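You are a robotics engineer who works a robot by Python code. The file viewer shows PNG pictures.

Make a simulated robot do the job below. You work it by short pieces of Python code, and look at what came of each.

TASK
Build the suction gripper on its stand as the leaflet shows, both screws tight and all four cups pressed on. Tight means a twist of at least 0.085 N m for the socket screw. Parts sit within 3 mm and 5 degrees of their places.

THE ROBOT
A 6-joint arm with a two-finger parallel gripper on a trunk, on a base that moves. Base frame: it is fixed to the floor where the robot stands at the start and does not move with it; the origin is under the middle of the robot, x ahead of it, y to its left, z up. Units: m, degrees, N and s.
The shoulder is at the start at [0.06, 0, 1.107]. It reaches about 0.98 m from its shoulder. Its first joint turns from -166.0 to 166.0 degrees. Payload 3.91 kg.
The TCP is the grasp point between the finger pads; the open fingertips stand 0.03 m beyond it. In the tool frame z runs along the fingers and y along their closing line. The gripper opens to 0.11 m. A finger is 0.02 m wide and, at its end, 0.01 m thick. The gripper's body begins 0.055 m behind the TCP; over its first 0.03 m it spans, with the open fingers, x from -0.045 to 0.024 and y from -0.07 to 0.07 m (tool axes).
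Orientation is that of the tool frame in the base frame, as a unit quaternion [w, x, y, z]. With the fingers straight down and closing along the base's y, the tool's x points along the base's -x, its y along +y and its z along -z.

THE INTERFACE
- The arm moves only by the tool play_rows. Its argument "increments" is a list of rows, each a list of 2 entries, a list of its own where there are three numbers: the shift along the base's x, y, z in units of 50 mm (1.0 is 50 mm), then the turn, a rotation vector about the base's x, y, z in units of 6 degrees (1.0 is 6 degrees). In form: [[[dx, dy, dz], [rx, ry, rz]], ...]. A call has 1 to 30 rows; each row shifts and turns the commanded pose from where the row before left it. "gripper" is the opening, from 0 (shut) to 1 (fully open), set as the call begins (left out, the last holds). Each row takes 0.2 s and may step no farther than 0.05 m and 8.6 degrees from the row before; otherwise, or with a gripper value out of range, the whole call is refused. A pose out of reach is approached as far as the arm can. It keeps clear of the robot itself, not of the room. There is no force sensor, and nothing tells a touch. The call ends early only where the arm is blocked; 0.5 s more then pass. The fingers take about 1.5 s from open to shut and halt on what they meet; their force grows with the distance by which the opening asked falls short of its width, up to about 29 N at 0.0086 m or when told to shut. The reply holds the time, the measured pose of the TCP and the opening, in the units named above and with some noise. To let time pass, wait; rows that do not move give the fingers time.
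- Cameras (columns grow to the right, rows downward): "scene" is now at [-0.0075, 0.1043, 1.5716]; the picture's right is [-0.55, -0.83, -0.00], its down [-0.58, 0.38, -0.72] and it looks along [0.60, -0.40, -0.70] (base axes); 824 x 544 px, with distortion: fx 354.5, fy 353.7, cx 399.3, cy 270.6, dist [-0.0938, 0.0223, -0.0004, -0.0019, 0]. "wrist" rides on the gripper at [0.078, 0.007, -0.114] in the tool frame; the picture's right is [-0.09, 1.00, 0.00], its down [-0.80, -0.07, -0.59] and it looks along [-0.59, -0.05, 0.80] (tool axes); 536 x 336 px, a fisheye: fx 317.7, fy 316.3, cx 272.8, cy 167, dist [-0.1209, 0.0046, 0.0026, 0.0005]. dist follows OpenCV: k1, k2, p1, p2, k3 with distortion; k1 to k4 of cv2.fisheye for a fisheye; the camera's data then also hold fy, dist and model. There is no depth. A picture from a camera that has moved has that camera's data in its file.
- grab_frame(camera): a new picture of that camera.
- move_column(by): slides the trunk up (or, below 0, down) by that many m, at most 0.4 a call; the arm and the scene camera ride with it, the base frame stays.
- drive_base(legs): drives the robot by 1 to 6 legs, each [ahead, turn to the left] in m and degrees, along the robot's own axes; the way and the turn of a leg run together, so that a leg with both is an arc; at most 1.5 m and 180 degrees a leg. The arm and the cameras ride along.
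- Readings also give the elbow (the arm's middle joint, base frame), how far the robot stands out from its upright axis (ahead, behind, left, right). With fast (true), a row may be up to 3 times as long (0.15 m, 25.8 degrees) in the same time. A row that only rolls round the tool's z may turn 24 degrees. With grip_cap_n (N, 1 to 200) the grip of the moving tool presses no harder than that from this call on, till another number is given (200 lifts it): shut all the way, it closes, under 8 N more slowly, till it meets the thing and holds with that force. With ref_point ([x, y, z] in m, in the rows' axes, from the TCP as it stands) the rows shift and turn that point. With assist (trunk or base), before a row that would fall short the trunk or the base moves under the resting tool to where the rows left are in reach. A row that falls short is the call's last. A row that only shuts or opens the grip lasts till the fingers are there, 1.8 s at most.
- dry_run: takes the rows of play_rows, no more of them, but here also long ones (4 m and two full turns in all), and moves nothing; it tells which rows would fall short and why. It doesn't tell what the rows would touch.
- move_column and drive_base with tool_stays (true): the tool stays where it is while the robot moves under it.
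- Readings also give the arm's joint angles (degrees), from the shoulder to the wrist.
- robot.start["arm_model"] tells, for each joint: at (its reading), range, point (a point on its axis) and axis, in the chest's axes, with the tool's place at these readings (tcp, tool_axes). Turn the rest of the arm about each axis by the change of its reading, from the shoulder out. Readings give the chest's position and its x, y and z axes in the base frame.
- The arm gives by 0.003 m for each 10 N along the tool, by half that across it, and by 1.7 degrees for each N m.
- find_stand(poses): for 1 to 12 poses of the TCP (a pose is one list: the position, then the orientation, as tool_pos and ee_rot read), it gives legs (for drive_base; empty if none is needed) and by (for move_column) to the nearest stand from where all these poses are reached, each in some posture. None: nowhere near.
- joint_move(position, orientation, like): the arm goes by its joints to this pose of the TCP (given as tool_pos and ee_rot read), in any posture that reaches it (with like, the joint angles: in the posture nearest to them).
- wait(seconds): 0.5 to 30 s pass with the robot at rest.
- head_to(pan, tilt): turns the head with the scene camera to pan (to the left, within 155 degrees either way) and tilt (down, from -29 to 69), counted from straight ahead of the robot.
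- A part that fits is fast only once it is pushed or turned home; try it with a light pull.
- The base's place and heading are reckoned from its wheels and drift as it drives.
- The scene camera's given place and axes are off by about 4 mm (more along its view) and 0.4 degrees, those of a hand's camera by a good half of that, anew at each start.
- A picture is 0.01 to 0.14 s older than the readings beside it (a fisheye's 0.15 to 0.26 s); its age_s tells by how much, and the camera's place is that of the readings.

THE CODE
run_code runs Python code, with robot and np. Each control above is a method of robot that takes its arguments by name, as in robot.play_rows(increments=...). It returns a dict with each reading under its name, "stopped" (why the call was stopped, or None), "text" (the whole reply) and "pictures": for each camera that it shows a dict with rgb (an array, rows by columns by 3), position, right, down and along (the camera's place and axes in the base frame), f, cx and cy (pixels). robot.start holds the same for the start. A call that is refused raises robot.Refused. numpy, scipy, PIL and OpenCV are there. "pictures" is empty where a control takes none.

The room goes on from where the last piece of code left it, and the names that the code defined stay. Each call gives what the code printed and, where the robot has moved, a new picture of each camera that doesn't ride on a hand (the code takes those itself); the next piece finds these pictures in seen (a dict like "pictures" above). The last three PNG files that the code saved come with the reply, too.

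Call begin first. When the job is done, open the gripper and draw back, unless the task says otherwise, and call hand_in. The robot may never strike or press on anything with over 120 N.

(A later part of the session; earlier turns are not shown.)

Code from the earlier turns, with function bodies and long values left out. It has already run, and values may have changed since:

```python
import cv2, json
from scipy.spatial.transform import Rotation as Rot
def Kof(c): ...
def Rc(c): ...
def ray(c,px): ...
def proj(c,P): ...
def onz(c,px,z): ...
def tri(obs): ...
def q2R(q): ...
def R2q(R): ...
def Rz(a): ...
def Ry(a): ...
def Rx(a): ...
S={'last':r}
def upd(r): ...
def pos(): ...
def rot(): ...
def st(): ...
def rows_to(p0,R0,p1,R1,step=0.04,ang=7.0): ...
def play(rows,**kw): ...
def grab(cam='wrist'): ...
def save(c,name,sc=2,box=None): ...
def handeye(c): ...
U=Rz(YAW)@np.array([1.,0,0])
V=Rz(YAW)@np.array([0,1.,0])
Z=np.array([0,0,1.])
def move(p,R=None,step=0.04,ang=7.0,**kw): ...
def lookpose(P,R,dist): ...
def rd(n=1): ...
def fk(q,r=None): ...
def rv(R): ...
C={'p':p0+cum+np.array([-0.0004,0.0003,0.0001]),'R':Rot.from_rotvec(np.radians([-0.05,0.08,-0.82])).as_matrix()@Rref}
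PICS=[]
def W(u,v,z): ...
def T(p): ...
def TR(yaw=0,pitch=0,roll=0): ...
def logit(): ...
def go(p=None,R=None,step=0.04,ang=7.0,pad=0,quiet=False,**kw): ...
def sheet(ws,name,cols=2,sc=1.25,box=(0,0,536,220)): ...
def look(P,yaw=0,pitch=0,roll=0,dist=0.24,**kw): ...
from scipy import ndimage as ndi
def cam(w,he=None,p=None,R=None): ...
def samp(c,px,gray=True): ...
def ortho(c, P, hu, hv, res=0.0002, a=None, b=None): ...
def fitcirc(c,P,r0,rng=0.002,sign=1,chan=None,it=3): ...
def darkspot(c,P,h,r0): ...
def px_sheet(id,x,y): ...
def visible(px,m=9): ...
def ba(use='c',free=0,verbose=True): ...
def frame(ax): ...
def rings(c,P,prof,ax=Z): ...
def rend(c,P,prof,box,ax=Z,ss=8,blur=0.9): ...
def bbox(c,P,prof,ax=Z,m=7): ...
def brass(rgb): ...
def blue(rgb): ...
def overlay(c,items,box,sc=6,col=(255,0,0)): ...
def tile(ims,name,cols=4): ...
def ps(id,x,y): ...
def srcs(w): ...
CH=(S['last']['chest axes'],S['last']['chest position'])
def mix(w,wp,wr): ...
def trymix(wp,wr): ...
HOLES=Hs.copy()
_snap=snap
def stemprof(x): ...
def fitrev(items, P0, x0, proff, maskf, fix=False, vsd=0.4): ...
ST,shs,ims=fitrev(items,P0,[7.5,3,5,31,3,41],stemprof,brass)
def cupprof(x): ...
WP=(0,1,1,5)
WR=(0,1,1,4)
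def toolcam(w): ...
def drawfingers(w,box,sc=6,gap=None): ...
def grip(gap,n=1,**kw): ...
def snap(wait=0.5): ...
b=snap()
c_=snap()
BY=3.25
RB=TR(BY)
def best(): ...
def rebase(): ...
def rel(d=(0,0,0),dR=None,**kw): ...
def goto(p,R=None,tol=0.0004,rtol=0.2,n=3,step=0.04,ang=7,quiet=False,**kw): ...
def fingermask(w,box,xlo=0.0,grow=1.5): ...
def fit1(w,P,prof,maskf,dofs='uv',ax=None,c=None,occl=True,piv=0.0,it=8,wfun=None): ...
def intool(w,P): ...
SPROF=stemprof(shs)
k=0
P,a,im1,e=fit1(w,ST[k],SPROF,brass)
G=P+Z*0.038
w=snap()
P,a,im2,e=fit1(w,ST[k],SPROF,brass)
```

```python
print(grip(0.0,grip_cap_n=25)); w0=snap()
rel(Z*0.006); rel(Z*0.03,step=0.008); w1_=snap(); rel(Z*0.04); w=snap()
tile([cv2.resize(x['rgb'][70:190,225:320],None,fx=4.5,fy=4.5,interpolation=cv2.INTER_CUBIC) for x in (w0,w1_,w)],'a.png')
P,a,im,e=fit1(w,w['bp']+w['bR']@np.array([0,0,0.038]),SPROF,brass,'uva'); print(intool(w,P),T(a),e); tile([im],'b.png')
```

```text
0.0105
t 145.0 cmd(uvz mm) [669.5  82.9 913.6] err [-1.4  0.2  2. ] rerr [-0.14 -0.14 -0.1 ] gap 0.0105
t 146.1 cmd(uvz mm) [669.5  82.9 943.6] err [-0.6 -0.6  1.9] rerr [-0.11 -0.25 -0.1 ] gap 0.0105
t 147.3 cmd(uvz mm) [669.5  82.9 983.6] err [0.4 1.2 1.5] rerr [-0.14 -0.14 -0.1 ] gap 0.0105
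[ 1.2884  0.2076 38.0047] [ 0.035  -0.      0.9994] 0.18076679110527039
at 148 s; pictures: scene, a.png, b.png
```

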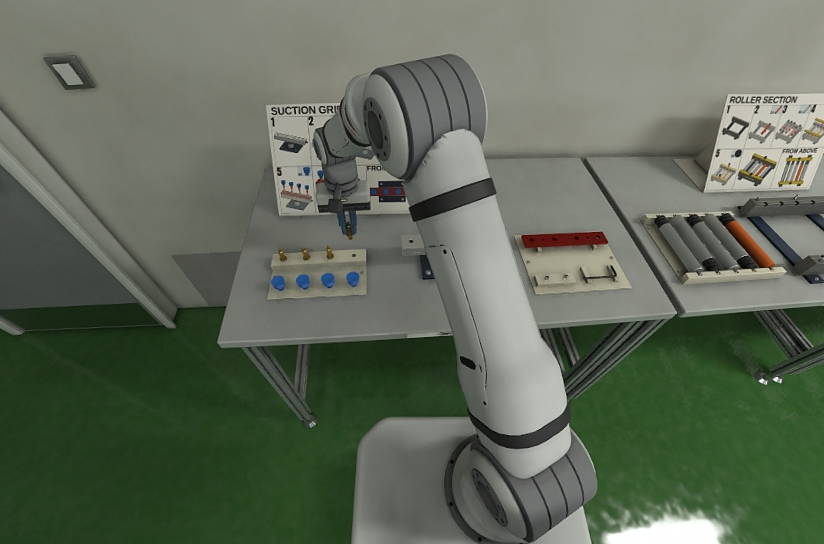

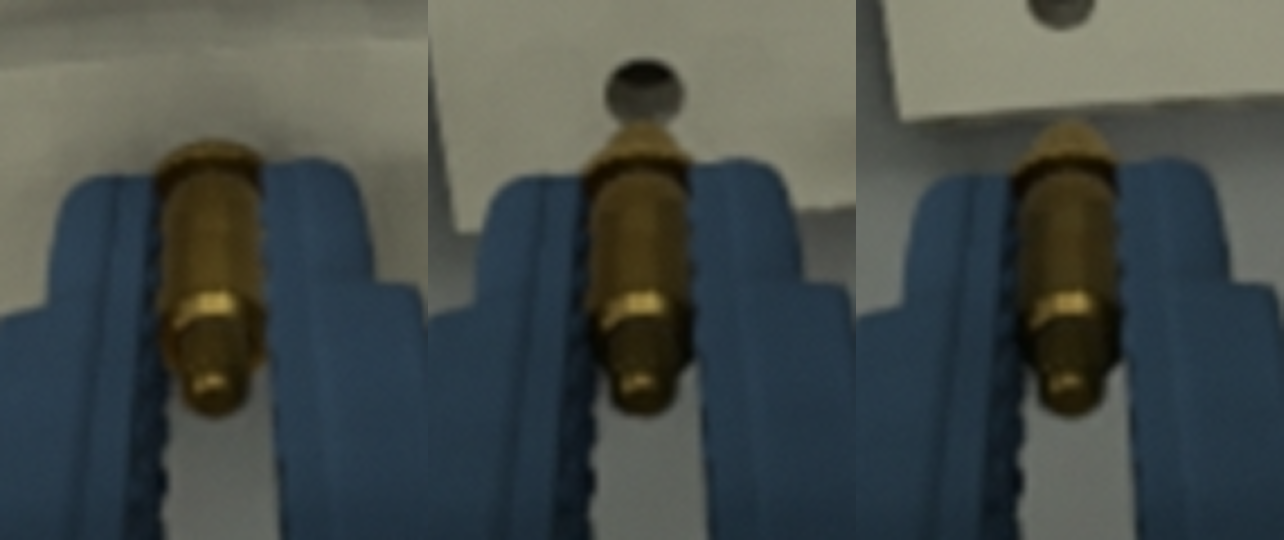

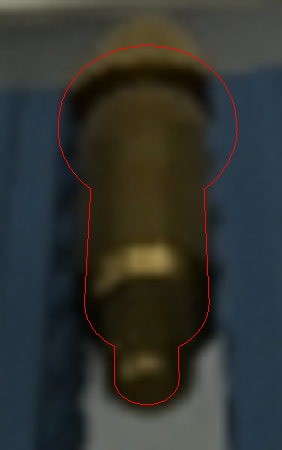

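```python
HR=[0.0051,0.0027,0.0051,0.0051,0.0027,0.0051]
ZB=HOLES[:,2].mean(); HOLES[:,2]=ZB
def clear_of_fingers(w,px,m):
    x,y=px
    if not(m<x<536-m and m<y<192-m): return False
    b=(int(x-m),int(y-m),int(x+m)+1,int(y+m)+1)
    return fingermask(w,b,xlo=-0.01,grow=1).all()
def barfix(w,ks,Hs=None,Rr=None,chan=None,show=None):
    Hs=HOLES if Hs is None else Hs; Rr=HR if Rr is None else Rr
    c=cam(w); out=[]; ims=[]
    for k in ks:
        if not clear_of_fingers(w,proj(c,Hs[k]),Rr[k]*1700+2): continue
        P,r_,e=fitcirc(c,Hs[k],Rr[k],rng=0.0022,chan=chan,it=4); out.append((k,*np.round(T(P-Hs[k])[:2]*1000,2),round(r_*1000,2),round(e,2)))
        t=ortho(c,P,0.009,0.009,0.0001); cv2.circle(t,(90,90),int(r_/0.0001),(255,0,0),1); ims.append(t)
    print('holes',[tuple(map(float,o)) for o in out])
    if show and ims: tile(ims,show,6)
    o=np.array(out); wt=1/(o[:,4]+0.1)**2; d=(o[:,1:3]*wt[:,None]).sum(0)/wt.sum()
    return W(d[0],d[1],0)/1000
off=np.array([-0.00014,0,0.038])
goto(G+Z*0.11,n=1)
H=HOLES[0]
goto(H-RB@off+Z*0.04,n=2); w=snap(); d=barfix(w,range(6),show='b.png'); print(T(d)*1000); save(w,'a.png',3,(100,20,436,200))
```

```text
t 148.5 at [ 669.    82.3 1018.8] err [ 0.1 -0.2  0.5] [0.2  0.01 0.01] tries 1 cmd-off [-0.6 -0.9 -0.9] gap 0.0105
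t 150.1 at [ 657.1  -62.8 1011.2] err [ 0.2 -0.3 -0.5] [-0.37  0.12 -0.01] tries 2 cmd-off [ 0.4  0.5 -1.3] gap 0.0105
holes [(0.0, -0.79, -0.82, 5.08, 0.23), (1.0, -0.75, -0.67, 2.71, 0.18), (2.0, -0.72, -0.55, 5.24, 0.15), (3.0, -0.87, -0.39, 5.06, 0.18), (4.0, -0.75, -0.45, 2.47, 0.28), (5.0, -0.82, -0.16, 4.97, 0.28)]
[-0.7795 -0.5279  0.    ]
at 151 s; pictures: scene, b.png, a.png
```

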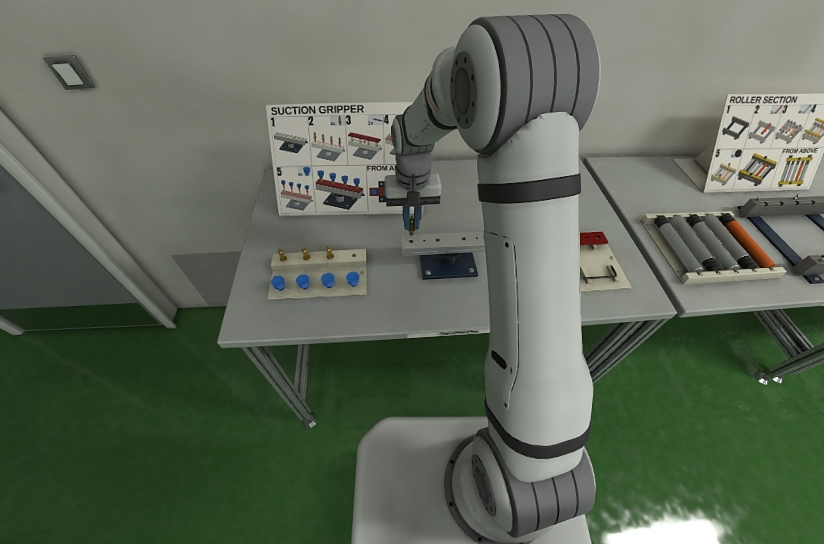

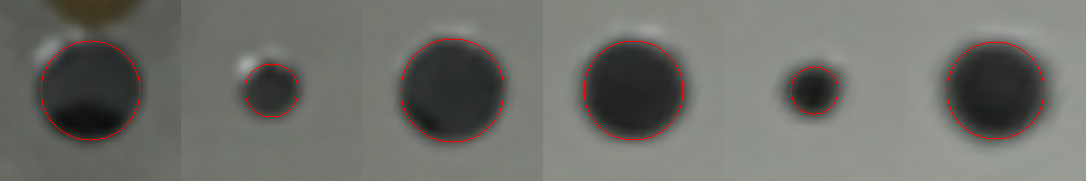

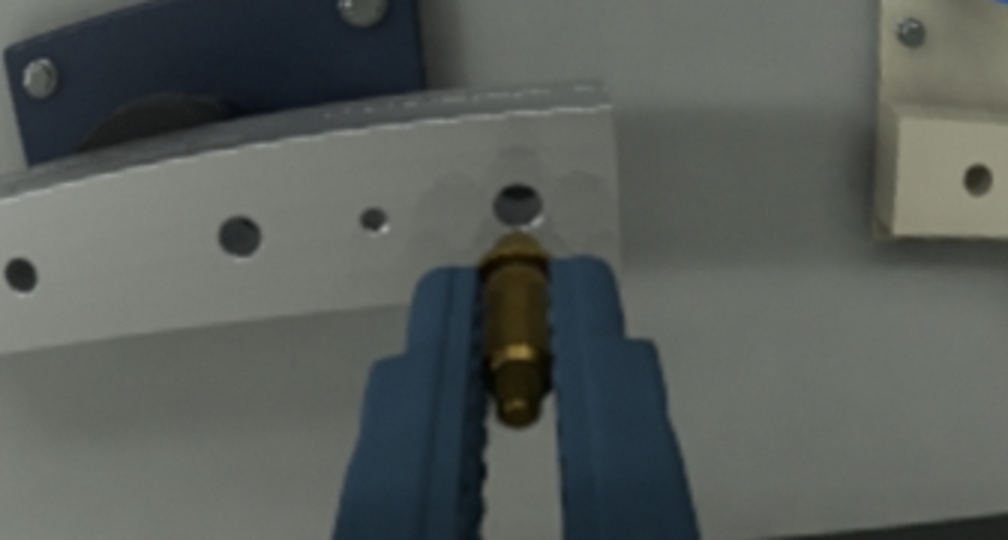

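```python
def servo(measure,off,height,R=None,tol=0.00035,n=5,ztol=0.001,step=0.01):
    # bring tool point off to 'height' above the measured target
    R=RB if R is None else R
    for i in range(n):
        w=snap(); H=measure(w); e=(w['bp']+w['bR']@off)-(H+Z*height); er=rv(w['bR']@R.T)
        print('  servo',i,'err',np.round(T(e)*1000,2),'rot',np.round(T(er),2))
        if (np.abs(T(e))[:2].max()<tol and abs(e[2])<ztol and np.abs(er).max()<0.4) or i==n-1: break
        k=1.0 if np.linalg.norm(e)>0.003 else 0.8
        dR=Rot.from_rotvec(np.radians(-er*(0.7 if np.abs(er).max()>0.2 else 0))).as_matrix()
        shift=-e*k-(dR@w['bR']@off-w['bR']@off)
        rel(shift,dR,step=step,quiet=True)
    return w,H,e
def near(k): return [j for j in range(6) if j!=k and abs(j-k)<=2 and np.linalg.norm(HOLES[j]-HOLES[k])<0.07]
w,Hm,e=servo(lambda w:HOLES[0]+barfix(w,[1,2]),off,0.020)
save(w,'a.png',5,(200,50,340,180))
```

```text
holes [(1.0, 0.34, -0.51, 2.79, 0.17), (2.0, 0.35, -0.49, 5.24, 0.15)]
  servo 0 err [ 0.73  0.19 19.98] rot [-0.39 -0.04 -0.03]
holes [(1.0, 0.32, -0.43, 2.82, 0.15), (2.0, 0.32, -0.7, 5.21, 0.16)]
  servo 1 err [-0.24 -0.75 -0.23] rot [ 0.15 -0.04 -0.01]
holes [(1.0, -0.09, -0.38, 2.81, 0.16), (2.0, -0.31, -0.5, 5.21, 0.21)]
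  servo 2 err [ 0.35 -0.96 -0.35] rot [ 0.12  0.03 -0.02]
holes [(1.0, -0.66, 0.19, 2.83, 0.15), (2.0, -0.56, 0.17, 5.3, 0.19)]
  servo 3 err [-0.45  0.2   0.48] rot [ 0.14  0.05 -0.  ]
holes [(1.0, 0.12, 0.22, 2.81, 0.14), (2.0, 0.21, 0.06, 5.26, 0.16)]
  servo 4 err [-0.59  0.38  0.73] rot [ 0.16 -0.02 -0.  ]
at 155 s; pictures: scene, a.png
```

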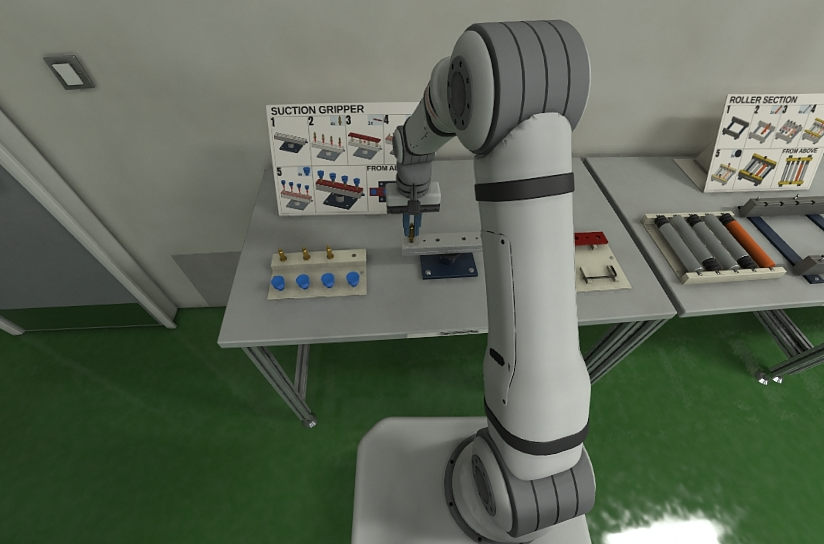

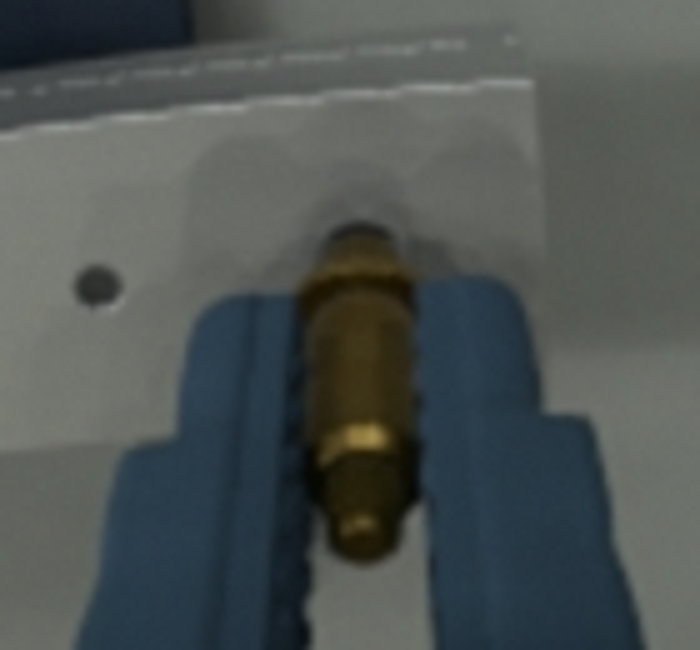

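```python
def crop(w,box=(225,70,320,190),sc=3,g=0.8):
    im=cv2.resize(w['rgb'][box[1]:box[3],box[0]:box[2]],None,fx=sc,fy=sc,interpolation=cv2.INTER_CUBIC)
    return np.clip((im/255.)**g*255,0,255).astype(np.uint8)
def slip(w0,w,box=(262,125,283,168)):
    a=w0['rgb'].astype(np.float32); b=w['rgb'].astype(np.float32)
    a=a[...,0]-a[...,2]*0.5; b=b[...,0]-b[...,2]*0.5
    t=a[box[1]:box[3],box[0]:box[2]]; m=14; s=b[box[1]-m:box[3]+m,box[0]-m:box[2]+m]
    t=cv2.resize(t,None,fx=4,fy=4,interpolation=cv2.INTER_CUBIC); s=cv2.resize(s,None,fx=4,fy=4,interpolation=cv2.INTER_CUBIC)
    r_=cv2.matchTemplate(s,t,cv2.TM_CCOEFF_NORMED); j,i=np.unravel_index(r_.argmax(),r_.shape)
    return i/4-m,j/4-m,round(float(r_.max()),2)
wref=w; ims=[crop(w)]
rel(W(0.0004,-0.0002,-0.006),quiet=True)
for dz in (0,0.004,0.004,0.004,0.002):
    if dz: rel(-Z*dz,quiet=True)
    w=snap(); d=barfix(w,[1,2]); e=w['bp']+w['bR']@off-HOLES[0]-d; s_=slip(wref,w)
    print(np.round(T(e)*1000,2),'cmd-off',np.round(T(C['p']-w['bp'])*1000,1),s_); ims.append(crop(w))
    if abs(s_[1])>1.5: break
tile(ims,'a.png',3)
```

```text
holes [(1.0, -0.3, -0.33, 2.81, 0.09), (2.0, -0.3, -0.48, 5.22, 0.17)]
[-0.26  0.48 13.76] cmd-off [ 1.2  0.7 -1.4] (np.float64(0.0), np.float64(0.0), 0.99)
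holes [(1.0, 0.56, 0.02, 2.86, 0.15), (2.0, 0.44, -0.22, 5.17, 0.14)]
[-0.13  0.51 10.15] cmd-off [ 0.2  0.4 -1.8] (np.float64(0.0), np.float64(0.0), 0.99)
holes [(1.0, -0.35, 0.19, 2.75, 0.13), (2.0, -0.33, 0.21, 5.22, 0.18)]
[0.48 0.36 5.87] cmd-off [ 0.4  0.3 -1.5] (np.float64(0.0), np.float64(0.0), 0.98)
holes [(1.0, -0.42, -0.05, 2.84, 0.15), (2.0, -0.32, -0.33, 5.16, 0.18)]
[0.51 0.61 1.95] cmd-off [ 0.4  0.3 -1.6] (np.float64(0.0), np.float64(0.0), 0.97)
holes [(1.0, -0.0, -0.17, 2.84, 0.1), (2.0, -0.06, -0.24, 5.22, 0.15)]
[0.17 0.32 0.57] cmd-off [ 0.4  0.7 -2.2] (np.float64(0.25), np.float64(0.0), 0.95)
at 160 s; pictures: scene, a.png
```

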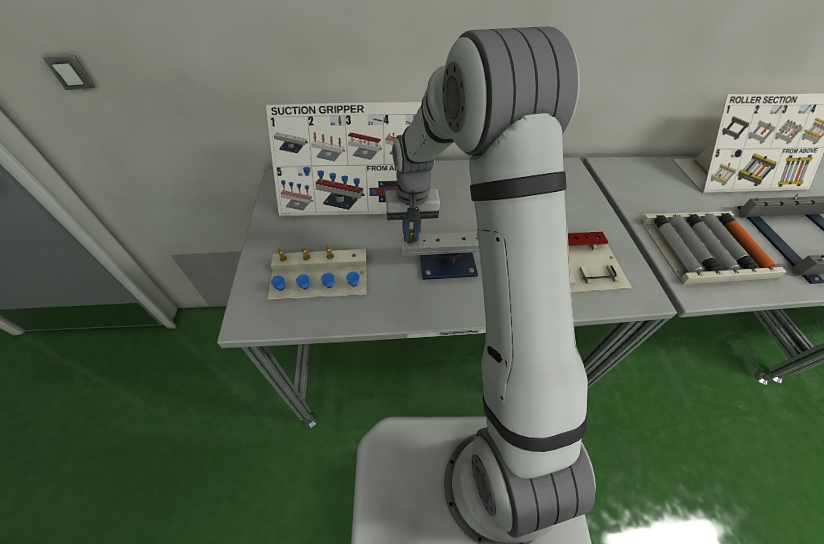

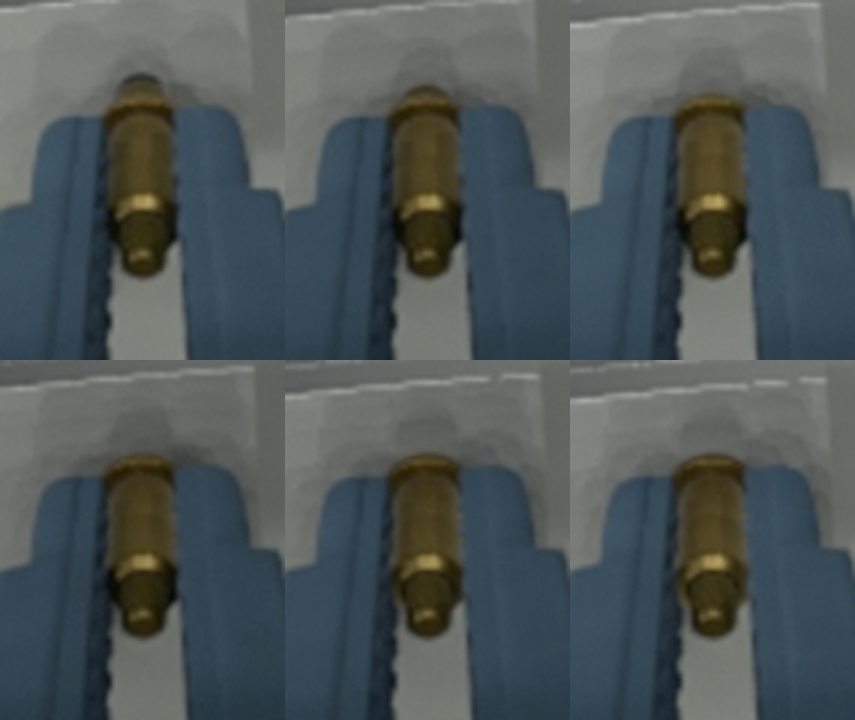

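```python
for dz in (0.0015,0.0015):
    rel(-Z*dz,quiet=True)
    w=snap(); d=barfix(w,[1,2]); e=w['bp']+w['bR']@off-HOLES[0]-d; s_=slip(wref,w)
    print(np.round(T(e)*1000,2),'cmd-off',np.round(T(C['p']-w['bp'])*1000,1),s_)
rel(Z*0.003,quiet=True)
print(grip(0.03)); w=snap(); P,a,im,e=fit1(w,HOLES[0],SPROF,brass); print(T(P-HOLES[0]-barfix(w,[1,2]))*1000)
rel(Z*0.06,step=0.015); w2=snap()
tile([crop(w),crop(w2,(225,20,320,140)),im],'a.png')
```

```text
holes [(1.0, 0.73, -0.11, 2.84, 0.11), (2.0, 0.66, -0.25, 5.22, 0.15)]
[0.02 0.42 0.9 ] cmd-off [-0.1  0.5 -4.1] (np.float64(0.25), np.float64(0.0), 0.95)
holes [(1.0, 0.71, -0.11, 2.83, 0.11), (2.0, 0.64, -0.27, 5.23, 0.14)]
[0.03 0.43 0.9 ] cmd-off [-0.1  0.5 -5.6] (np.float64(0.25), np.float64(0.0), 0.95)
0.0296
holes [(2.0, 0.52, -0.45, 5.23, 0.11)]
[0.0989 0.7124 0.    ]
t 165.2 cmd(uvz mm) [ 657.5  -61.7 1030. ] err [-0.8  0.6  3.5] rerr [ 0.11 -0.09 -0.23] gap 0.0296
at 166 s; pictures: scene, a.png
```

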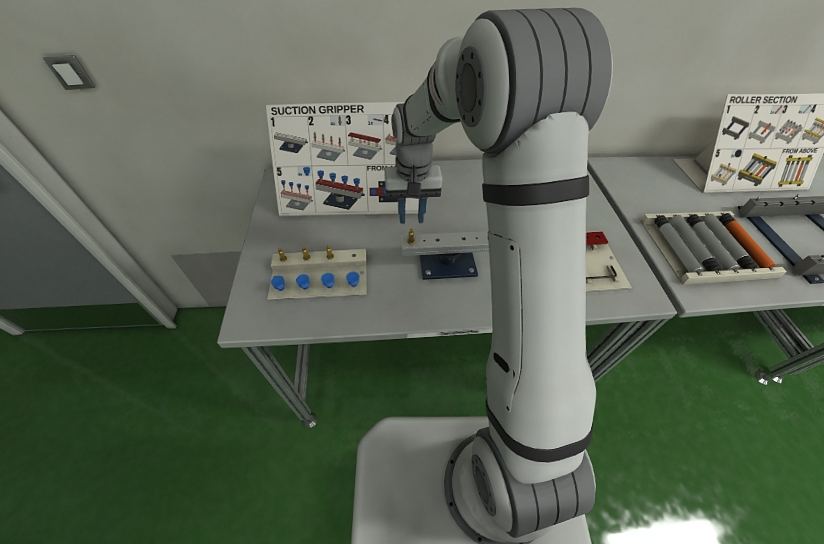

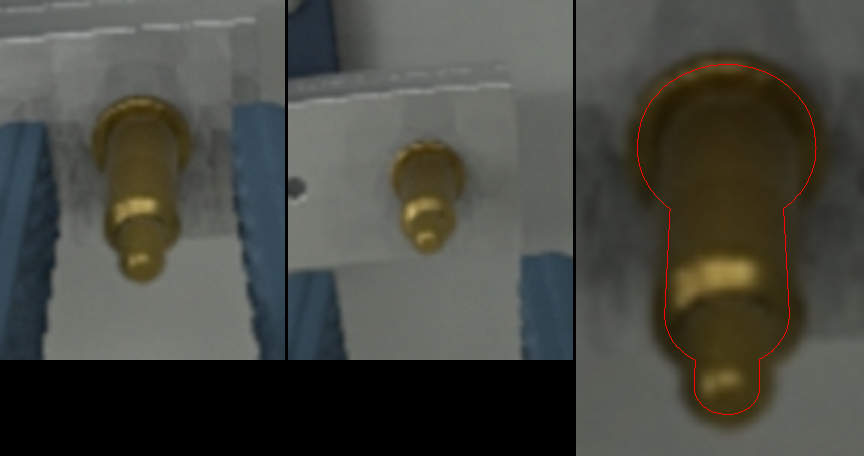

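```python
SPROF=stemprof([8.5,2.2,5.3,30.2,2.8,40.8])
def pick_stem(k):
    G=ST[k]+Z*0.038
    goto([*best()[0][:2],1.045],n=1,tol=0.005,rtol=2,quiet=True); goto([G[0],G[1],1.045],n=1,tol=0.005,quiet=True)
    grip(0.030)
    goto(G+Z*0.045,n=1,quiet=True); w=snap(); P,a,im1,e=fit1(w,ST[k],SPROF,brass); print('stem',T(P-ST[k])*1000,e)
    assert np.linalg.norm(P-ST[k])<0.003
    goto(P+Z*0.038,step=0.012,n=1,quiet=True)
    w,P,e=servo(lambda w:fit1(w,ST[k],SPROF,brass)[0],np.array([0,0,0.038]),0,tol=0.0006,n=4)
    o=intool(w,P)/1000; print('in tool',o*1000)
    g=grip(0.0,grip_cap_n=25); print('gap',g); assert 0.009<g<0.012
    w0=snap(); rel(Z*0.006,quiet=True); rel(Z*0.03,step=0.008,quiet=True); w1=snap(); print('slip',slip(w0,w1),'vs first',slip(wref,w1))
    goto([G[0],G[1],1.045],n=1,tol=0.005,quiet=True)
    return np.array([o[0],0,o[2]]),[crop(w),crop(w0),crop(w1)]
def put_stem(h,off,ks):
    H=HOLES[h]; p=H-RB@off
    goto([p[0],p[1],1.045],n=1,tol=0.005,quiet=True); goto(p+Z*0.03,n=1,quiet=True,step=0.02)
    meas=lambda w:HOLES[h]+barfix(w,ks)
    w,Hm,e=servo(meas,off,0.019,tol=0.0005,n=6); wr=w; ims=[crop(w)]
    assert np.abs(T(e))[:2].max()<0.0011
    z0=(C['p']-w['bp'])[2]
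    for i,dz in enumerate((0.006,0.005,0.004,0.004,0.0025)):
        rel(-Z*dz-np.array([e[0],e[1],0])*(0.5 if i<2 else 0),quiet=True)
        w=snap(); e=w['bp']+w['bR']@off-meas(w); s_=slip(wr,w); lag=(C['p']-w['bp'])[2]-z0
        print(np.round(T(e)*1000,2),'lag',round(lag*1000,1),s_)
        assert abs(s_[1])<1.5 and (lag>-0.0025 or e[2]<0.002)
    ims.append(crop(w)); assert e[2]<0.002
    rel(Z*0.002,quiet=True); grip(0.03); w=snap(); ims.append(crop(w))
    rel(Z*0.06,step=0.015,quiet=True)
    return ims
o,i1=pick_stem(1); i2=put_stem(2,o,[1,3,4]); tile(i1+i2,'a.png',3)
```

```text
stem [ 0.0517 -0.0493  0.    ] 0.14647288620471954
  servo 0 err [0.64 0.58 2.37] rot [ 0.   -0.29 -0.04]
  servo 1 err [0.97 0.6  0.85] rot [-0.03  0.22  0.51]
  servo 2 err [-0.14  0.66  0.13] rot [-0.04  0.22 -0.06]
  servo 3 err [-1.1  -0.34 -0.01] rot [-0.04 -0.24 -0.04]
in tool [-1.1125  0.2762 37.9965]
gap 0.0108
slip (np.float64(-0.25), np.float64(0.0), 0.9) vs first (np.float64(0.0), np.float64(2.0), 0.96)
holes [(1.0, -0.21, -0.06, 2.76, 0.24), (3.0, -0.1, -0.46, 5.19, 0.18), (4.0, -0.16, -0.5, 2.73, 0.2)]
  servo 0 err [-0.33 -1.35 11.33] rot [-0.19 -0.19 -0.07]
holes [(1.0, 0.01, 0.3, 2.9, 0.18), (3.0, 0.07, 0.17, 5.18, 0.12), (4.0, 0.1, 0.17, 2.75, 0.16)]
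  servo 1 err [ 0.79  0.94 -1.88] rot [-0.19 -0.19 -0.02]
holes [(1.0, 0.54, 0.63, 2.81, 0.11), (3.0, 0.73, 0.31, 5.21, 0.15), (4.0, 0.74, 0.13, 2.76, 0.15)]
  servo 2 err [-0.53 -0.15  0.39] rot [-0.19  0.23  0.04]
holes [(1.0, -0.78, 0.07, 2.88, 0.13), (3.0, -0.66, -0.06, 5.22, 0.15), (4.0, -0.77, 0.12, 2.62, 0.22)]
  servo 3 err [ 1.11 -0.18 -0.86] rot [ 0.3   0.34 -0.01]
holes [(1.0, 0.06, 0.25, 2.84, 0.13), (3.0, 0.22, -0.1, 5.19, 0.11), (4.0, 0.22, -0.06, 2.75, 0.14)]
  servo 4 err [0.07 1.03 0.33] rot [ 0.3  -0.23  0.02]
holes [(1.0, -0.01, 0.34, 2.84, 0.11), (3.0, 0.11, 0.01, 5.26, 0.16), (4.0, 0.04, 0.12, 2.68, 0.19)]
  servo 5 err [ 0.39 -0.09 -0.15] rot [-0.18 -0.2   0.  ]
holes [(1.0, 0.06, 0.27, 2.92, 0.14), (3.0, -0.12, -0.07, 5.24, 0.18), (4.0, -0.08, -0.13, 2.75, 0.11)]
[ 0.06  0.04 12.86] lag -0.0 (np.float64(0.0), np.float64(0.0), 0.99)
holes [(1.0, -0.11, 0.12, 2.98, 0.16), (3.0, -0.15, -0.07, 5.19, 0.17), (4.0, -0.14, -0.16, 2.7, 0.17)]
[0.52 0.5  6.96] lag 0.9 (np.float64(0.0), np.float64(0.0), 0.99)
holes [(1.0, 0.29, 0.62, 2.9, 0.1), (3.0, 0.4, 0.07, 5.27, 0.09), (4.0, 0.31, -0.0, 2.73, 0.1)]
[0.15 0.52 3.55] lag 0.3 (np.float64(0.0), np.float64(0.0), 0.99)
holes [(1.0, 0.16, 0.02, 2.93, 0.14), (3.0, 0.02, -0.23, 5.25, 0.13), (4.0, -0.03, -0.2, 2.73, 0.19)]
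[0.51 0.43 1.06] lag -1.2 (np.float64(0.0), np.float64(0.0), 0.97)
holes [(1.0, -0.11, 0.17, 2.92, 0.14), (3.0, -0.24, 0.35, 5.22, 0.13), (4.0, -0.3, 0.51, 2.7, 0.2)]
[0.87 0.24 0.4 ] lag -3.0 (np.float64(0.0), np.float64(0.0), 0.97)
at 196 s; pictures: scene, a.png
```

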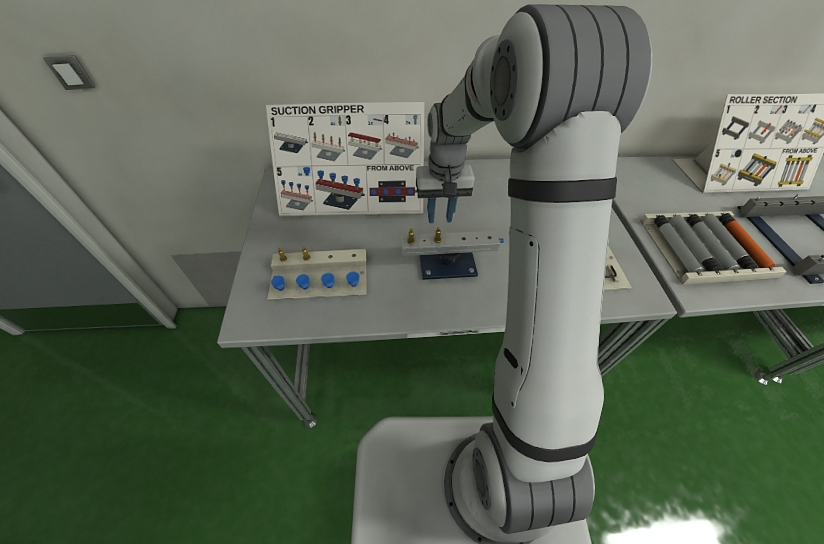

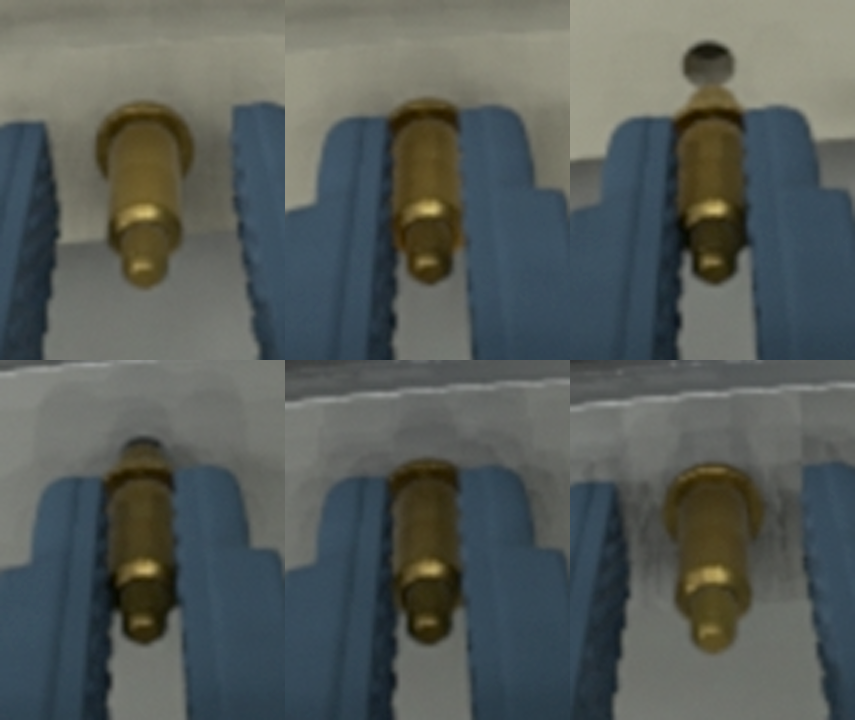

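```python
def servo(measure,off,height,R=None,tol=0.00035,n=5,ztol=0.001,step=0.01,rt=0.4):
    R=RB if R is None else R
    for i in range(n):
        w=snap(); H=measure(w); e=(w['bp']+w['bR']@off)-(H+Z*height); er=rv(w['bR']@R.T)
        print('  servo',i,'err',np.round(T(e)*1000,2),'rot',np.round(T(er),2))
        if (np.abs(T(e))[:2].max()<tol and abs(e[2])<ztol and np.abs(er).max()<rt+0.1) or i==n-1: break
        t=T(e); t=np.sign(t)*np.maximum(np.abs(t)*0.5,np.abs(t)-0.0006)
        dR=Rot.from_rotvec(np.radians(-er*(0.5 if np.abs(er).max()>rt else 0))).as_matrix()
        shift=-W(*t)-(dR@w['bR']@off-w['bR']@off)
        rel(shift,dR,step=step,quiet=True)
    return w,H,e
_bf=barfix
def barfix(w,ks,**kw):
    import io,contextlib
    with contextlib.redirect_stdout(io.StringIO()): return _bf(w,ks,**kw)
o,i1=pick_stem(2); i2=put_stem(3,o,[1,4,5]); tile(i1+i2,'a.png',6)
o,i1=pick_stem(3); i2=put_stem(5,o,[4,1]); tile(i1+i2,'b.png',6)
```

```text
stem [-0.6121  0.1292  0.    ] 0.157621830701828
  servo 0 err [ 0.13  0.12 -0.69] rot [-0.02 -0.11 -0.03]
in tool [ 0.1388 -0.1164 37.3118]
gap 0.0108
slip (np.float64(-0.25), np.float64(0.0), 0.89) vs first (np.float64(-0.25), np.float64(1.0), 0.96)
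  servo 0 err [-1.23 -0.58 11.69] rot [-0.28  0.04  0.02]
  servo 1 err [-1.13 -1.38  1.03] rot [-0.28 -0.04  0.01]
  servo 2 err [-0.83 -0.43  0.56] rot [-0.29  0.02  0.03]
  servo 3 err [-0.26  0.58 -0.45] rot [-0.28  0.1   0.01]
  servo 4 err [-0.42  0.58 -0.21] rot [-0.28  0.03  0.01]
  servo 5 err [-0.45  0.59 -0.19] rot [-0.28  0.03  0.01]
[ 0.33 -0.41 12.86] lag -0.0 (np.float64(0.0), np.float64(0.0), 1.0)
[-0.02  0.41  7.85] lag -0.0 (np.float64(0.0), np.float64(0.0), 0.99)
[0.47 0.31 3.54] lag 0.3 (np.float64(0.0), np.float64(0.0), 0.99)
[-0.1   0.26  0.37] lag -0.6 (np.float64(0.0), np.float64(0.0), 0.99)
[-0.16  0.19  0.45] lag -3.1 (np.float64(0.0), np.float64(0.0), 0.99)
stem [-0.715  -0.3111  0.    ] 0.14866259694099426
  servo 0 err [ 0.55 -0.27  1.37] rot [-0.08  0.1   0.01]
  servo 1 err [-0.1  -0.12 -0.12] rot [-0.08  0.06  0.03]
in tool [-0.1036  0.1182 37.8785]
gap 0.0109
slip (np.float64(-0.25), np.float64(0.0), 0.86) vs first (np.float64(-0.25), np.float64(0.5), 0.98)
  servo 0 err [-1.49 -0.95 10.74] rot [0.02 0.02 0.03]
  servo 1 err [-0.67  0.27  0.6 ] rot [0.04 0.01 0.04]
  servo 2 err [ 0.31  0.04 -0.  ] rot [0.04 0.01 0.05]
[ 0.13 -0.76 13.79] lag -0.8 (np.float64(0.0), np.float64(0.0), 1.0)
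[-0.15 -0.76  9.14] lag -1.1 (np.float64(0.0), np.float64(0.0), 0.99)
[-0.69 -0.79  4.84] lag -0.8 (np.float64(0.0), np.float64(0.0), 0.98)
[-0.39 -0.74  1.44] lag -1.4 (np.float64(0.0), np.float64(0.0), 0.98)
[-0.11 -0.41  0.74] lag -3.2 (np.float64(0.0), np.float64(0.0), 0.98)
at 253 s; pictures: scene, a.png, b.png
```

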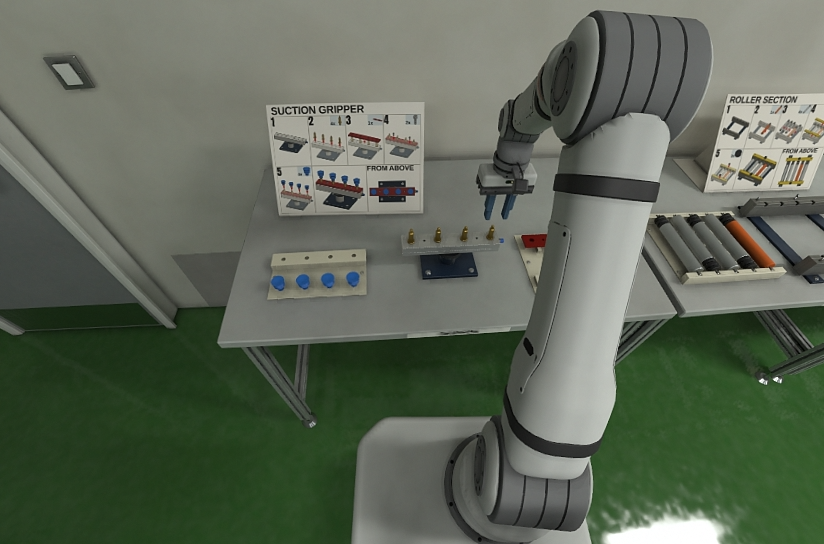

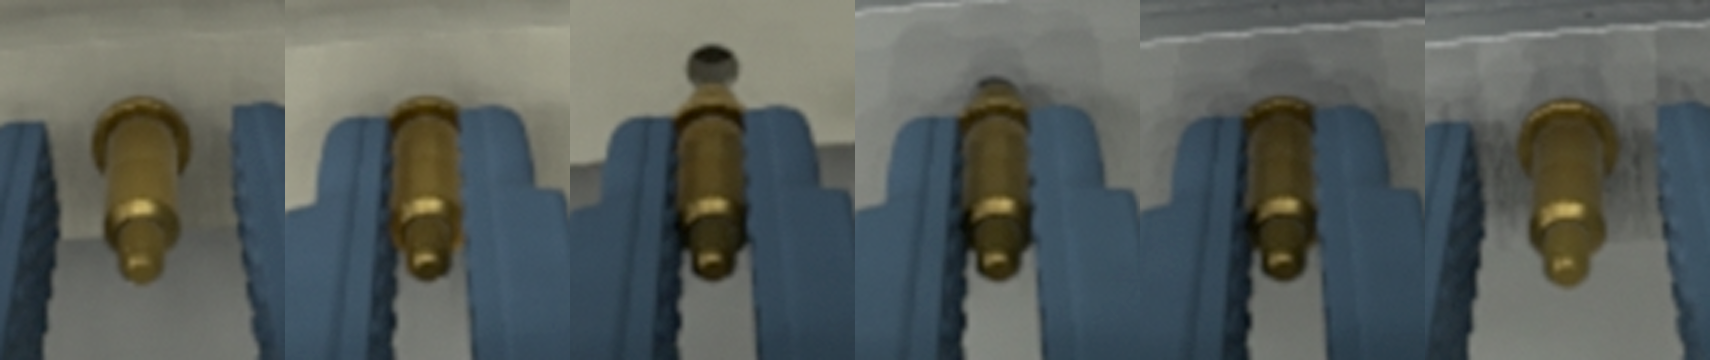

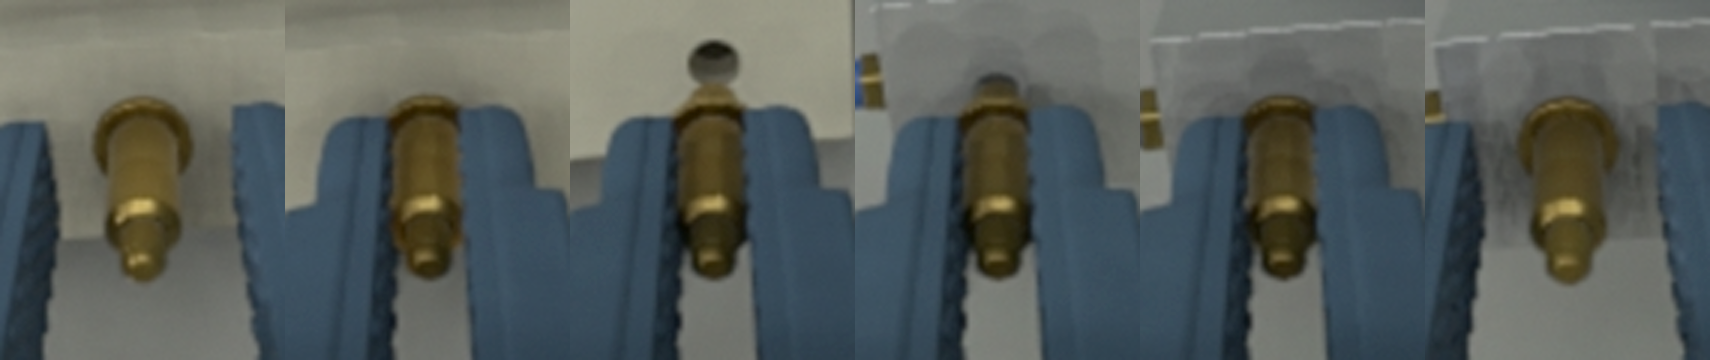

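```python
Pa,e=tri([(cam(PICS[i]),ps(i,x,y)) for i,x,y in [(28,380,682),(29,1049,661),(30,302,955),(31,1145,944)]]); print(T(Pa)*1000,e)
Pb,e=tri([(cam(PICS[i]),ps(i,x,y)) for i,x,y in [(28,287,695),(29,953,674),(31,1045,953)]]); print(T(Pb)*1000,e)
d=(Pa-Pb); d[2]=0; d/=np.linalg.norm(d); mid=(Pa+Pb)/2
PH=np.array([mid+d*k*0.032 for k in (3,2,1,-1,-2,-3)]); PR=[0.0062,0.0033,0.0062,0.0062,0.0033,0.0062]
RED=[1,-0.5,-0.5]
ob={k:[] for k in range(6)}; ims=[]
for i in (28,29,30,31):
    c=cam(PICS[i])
    for k in range(6):
        t=np.zeros((121,121,3),np.uint8)
        if visible(proj(c,PH[k]),10):
            P,r_,e=fitcirc(c,PH[k],PR[k],0.0025,chan=[1,0,0],it=4); ob[k].append((c,proj(c,P))); print(i,k,round(r_*1000,2),round(e,2),end=' | ')
            t=ortho(c,P,0.012,0.012); t=np.clip(t*1.6,0,255).astype(np.uint8); cv2.circle(t,(60,60),int(r_/0.0002),(0,255,0),1)
        ims.append(t)
print()
tile(ims,'a.png',6)
for k in range(6):
    if len(ob[k])>1: P,e=tri(ob[k]); print(k,T(P)*1000,e)
tile([np.clip(ortho(cam(PICS[i]),mid,0.04,0.13,0.0002)*1.4,0,255).astype(np.uint8) for i in (28,29,30)],'b.png',1)
```

```text
[ 719.8092 -453.5801  872.1795] [array([-0.1, -0.5]), array([-0.7,  0.1]), array([1.1, 0.6]), array([-0.2, -0.3])]
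[ 723.5247 -517.1554  872.7044] [array([-0.3, -0. ]), array([-0.2, -0.2]), array([0.5, 0.3])]
28 1 2.62 0.36 | 28 2 6.17 0.18 | 28 3 6.26 0.26 | 28 4 2.81 0.21 | 29 0 6.35 0.26 | 29 1 2.97 0.35 | 29 2 6.39 0.31 | 29 3 6.43 0.25 | 29 4 2.77 0.3 | 30 0 6.52 0.19 | 30 1 3.04 0.19 | 30 2 6.49 0.28 | 30 4 2.74 0.34 | 30 5 6.15 0.33 | 31 0 6.34 0.21 | 31 1 2.84 0.29 | 31 3 6.42 0.24 | 31 4 2.96 0.22 | 31 5 6.41 0.22 | 
0 [ 716.1989 -389.3282  872.8937] [array([-0.5,  0.1]), array([0.5, 0.4]), array([-0. , -0.6])]
1 [ 718.0771 -421.3949  872.7237] [array([-0. , -0.2]), array([-0.4,  0.2]), array([0.8, 0.4]), array([-0.3, -0.5])]
2 [ 719.8496 -453.5841  872.4427] [array([ 0.1, -0.3]), array([-0.7,  0. ]), array([0.6, 0.3])]
3 [ 723.9922 -517.4256  872.3923] [array([ 0.4, -0. ]), array([-0.2,  0.1]), array([-0.2, -0. ])]
4 [ 725.5442 -549.8867  872.4329] [array([ 0.1, -0.4]), array([-0.5,  0.4]), array([0.8, 0.2]), array([-0.4, -0.1])]
5 [ 725.8611 -581.1117  875.1805] [array([0. , 0.4]), array([-0.1, -0.5])]
at 253 s; pictures: a.png, b.png
```

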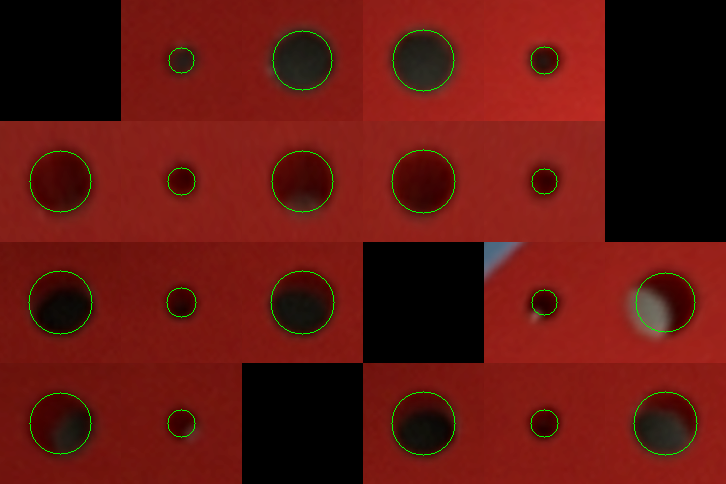

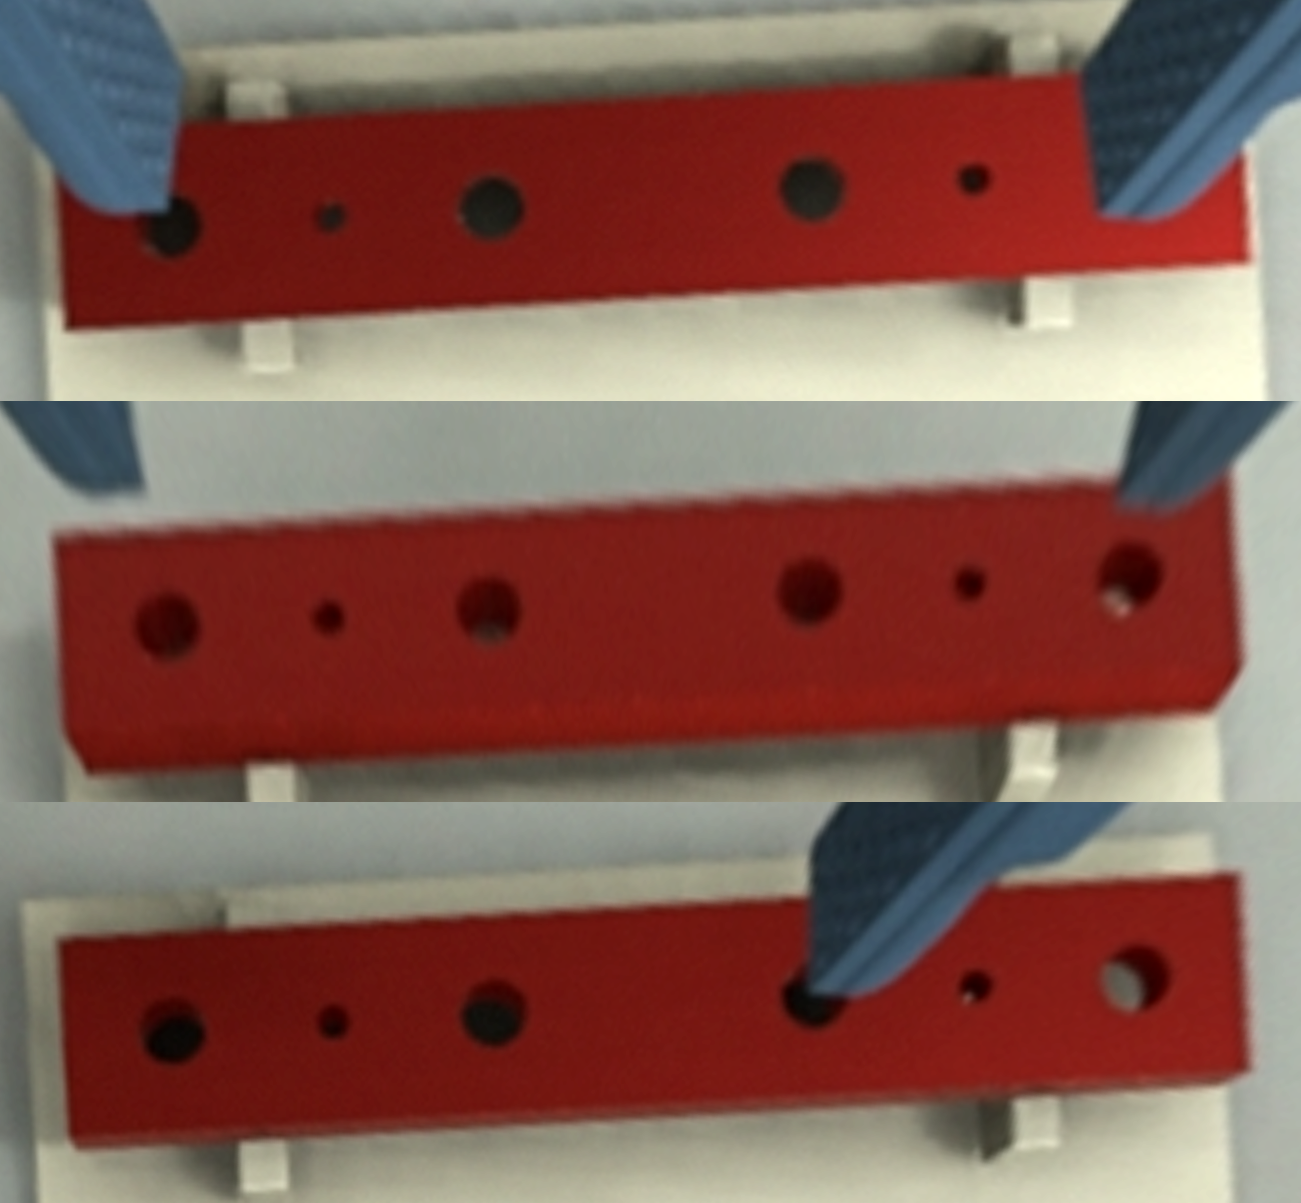

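```python
PC=W(0.72185,-0.48555,0.8725); BV=Rz(BY+0.05)@V; BU=Rz(BY+0.05)@U
PH=np.array([PC+BV*k*0.032 for k in (3,2,1,-1,-2,-3)]); PR=[0.0064,0.003,0.0064,0.0064,0.003,0.0064]
RP=TR(BY+0.05-90)
goto([*best()[0][:2],1.05],n=1,tol=0.005,quiet=True); grip(0.065)
goto([PC[0],PC[1],1.03],RP,n=1); goto(PC+Z*0.055,RP,n=2)
w=snap(); d=_bf(w,range(6),Hs=PH,Rr=PR,chan=[1,0,0],show='b.png'); save(w,'a.png',2)
```

```text
t 258.1 at [ 720.3 -485.4 1029.6] err [-1.5  0.2 -0.4] [ 0.17 -0.08 -0.11] tries 1 cmd-off [ 0.4  0.8 -0.3] gap 0.0647
t 260.0 at [ 722.1 -486.4  927.4] err [ 0.3 -0.8 -0.1] [ 0.04 -0.1   0.03] tries 2 cmd-off [-0.2  0.6 -1. ] gap 0.0647
holes [(2.0, -0.03, -0.33, 6.58, 0.1), (3.0, -0.17, -0.91, 6.47, 0.13)]
at 260 s; pictures: scene, b.png, a.png
```

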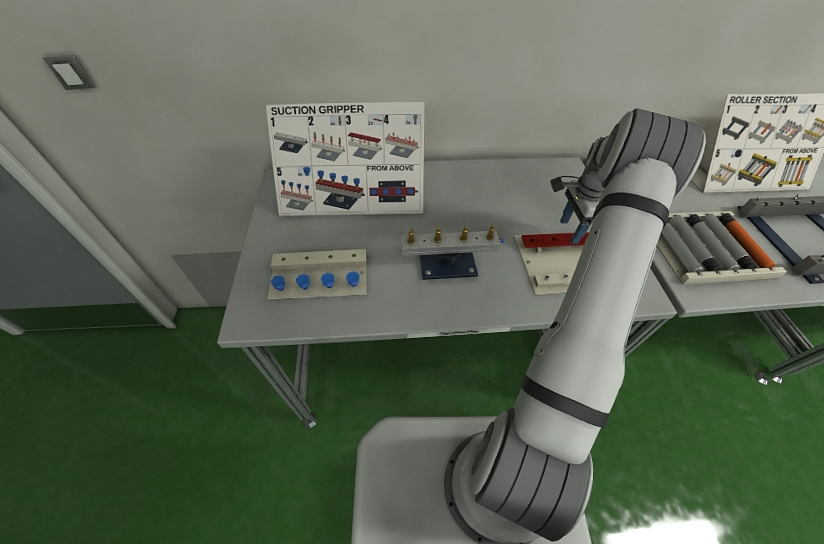

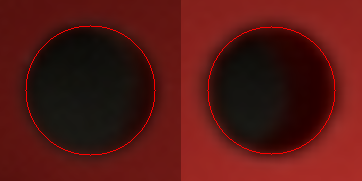

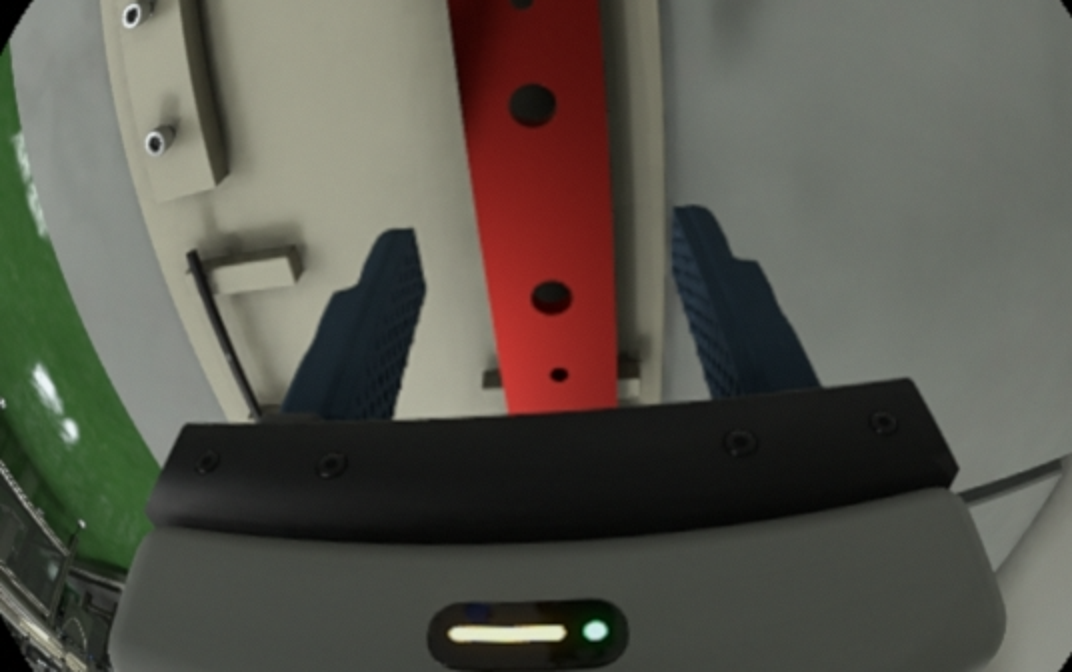

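```python
def platefix(w,Hs): return barfix(w,[2,3],Hs=Hs,Rr=PR,chan=[1,0,0])
w,Pm,e=servo(lambda w:PC+platefix(w,PH),np.array([0,0,0.023]),0,R=RP,tol=0.0005,n=5,ztol=0.0006)
_bf(w,[2,3],Hs=PH,Rr=PR,chan=[1,0,0])
print('gap',grip(0.0,grip_cap_n=200)); w0=snap(); _bf(w0,[2,3],Hs=PH,Rr=PR,chan=[1,0,0])
rel(Z*0.004,quiet=True); rel(Z*0.03,step=0.008); w1=snap()
def plate_in_tool(w,z=0.023):
    c=cam(w); out=[]
    for x in (0.032,-0.032):
        P,r_,e=fitcirc(c,w['bp']+w['bR']@np.array([x,0,z]),0.0064,0.0025,chan=[1,0,0],it=4); out.append(np.r_[intool(w,P),r_*1000,e])
    return np.array(out)
print(plate_in_tool(w0)); print(plate_in_tool(w1))
sheet([w0,w1],'a.png',box=(100,0,436,220),sc=2)
```

```text
servo 0 err [ 0.48  0.02 32.01] rot [ 0.04 -0.09  0.02]
  servo 1 err [ 0.12 -1.49 -0.73] rot [ 0.07 -0.05  0.04]
  servo 2 err [ 0.65 -0.19  0.35] rot [ 0.04 -0.09  0.02]
  servo 3 err [-0.18 -0.12  0.27] rot [ 0.05 -0.11  0.02]
holes [(2.0, 0.16, -0.28, 6.66, 0.09), (3.0, 0.11, -0.93, 6.54, 0.12)]
gap 0.0392
holes [(2.0, 0.05, -0.12, 6.63, 0.18), (3.0, -0.14, -0.93, 6.55, 0.15)]
t 268.3 cmd(uvz mm) [ 721.3 -484.8  929.2] err [ 0.7 -1.2  1. ] rerr [-0.17 -0.37 -0.08] gap 0.0392
[[ 32.6447   0.3048  23.0016   6.5908   0.1782]
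 [-31.7673   0.0087  23.0002   6.5087   0.1474]]
[[ 32.1225   0.3436  23.0004   6.2136   0.2577]
 [-31.8126   0.0007  23.0002   6.4868   0.1648]]
at 269 s; pictures: scene, a.png
```

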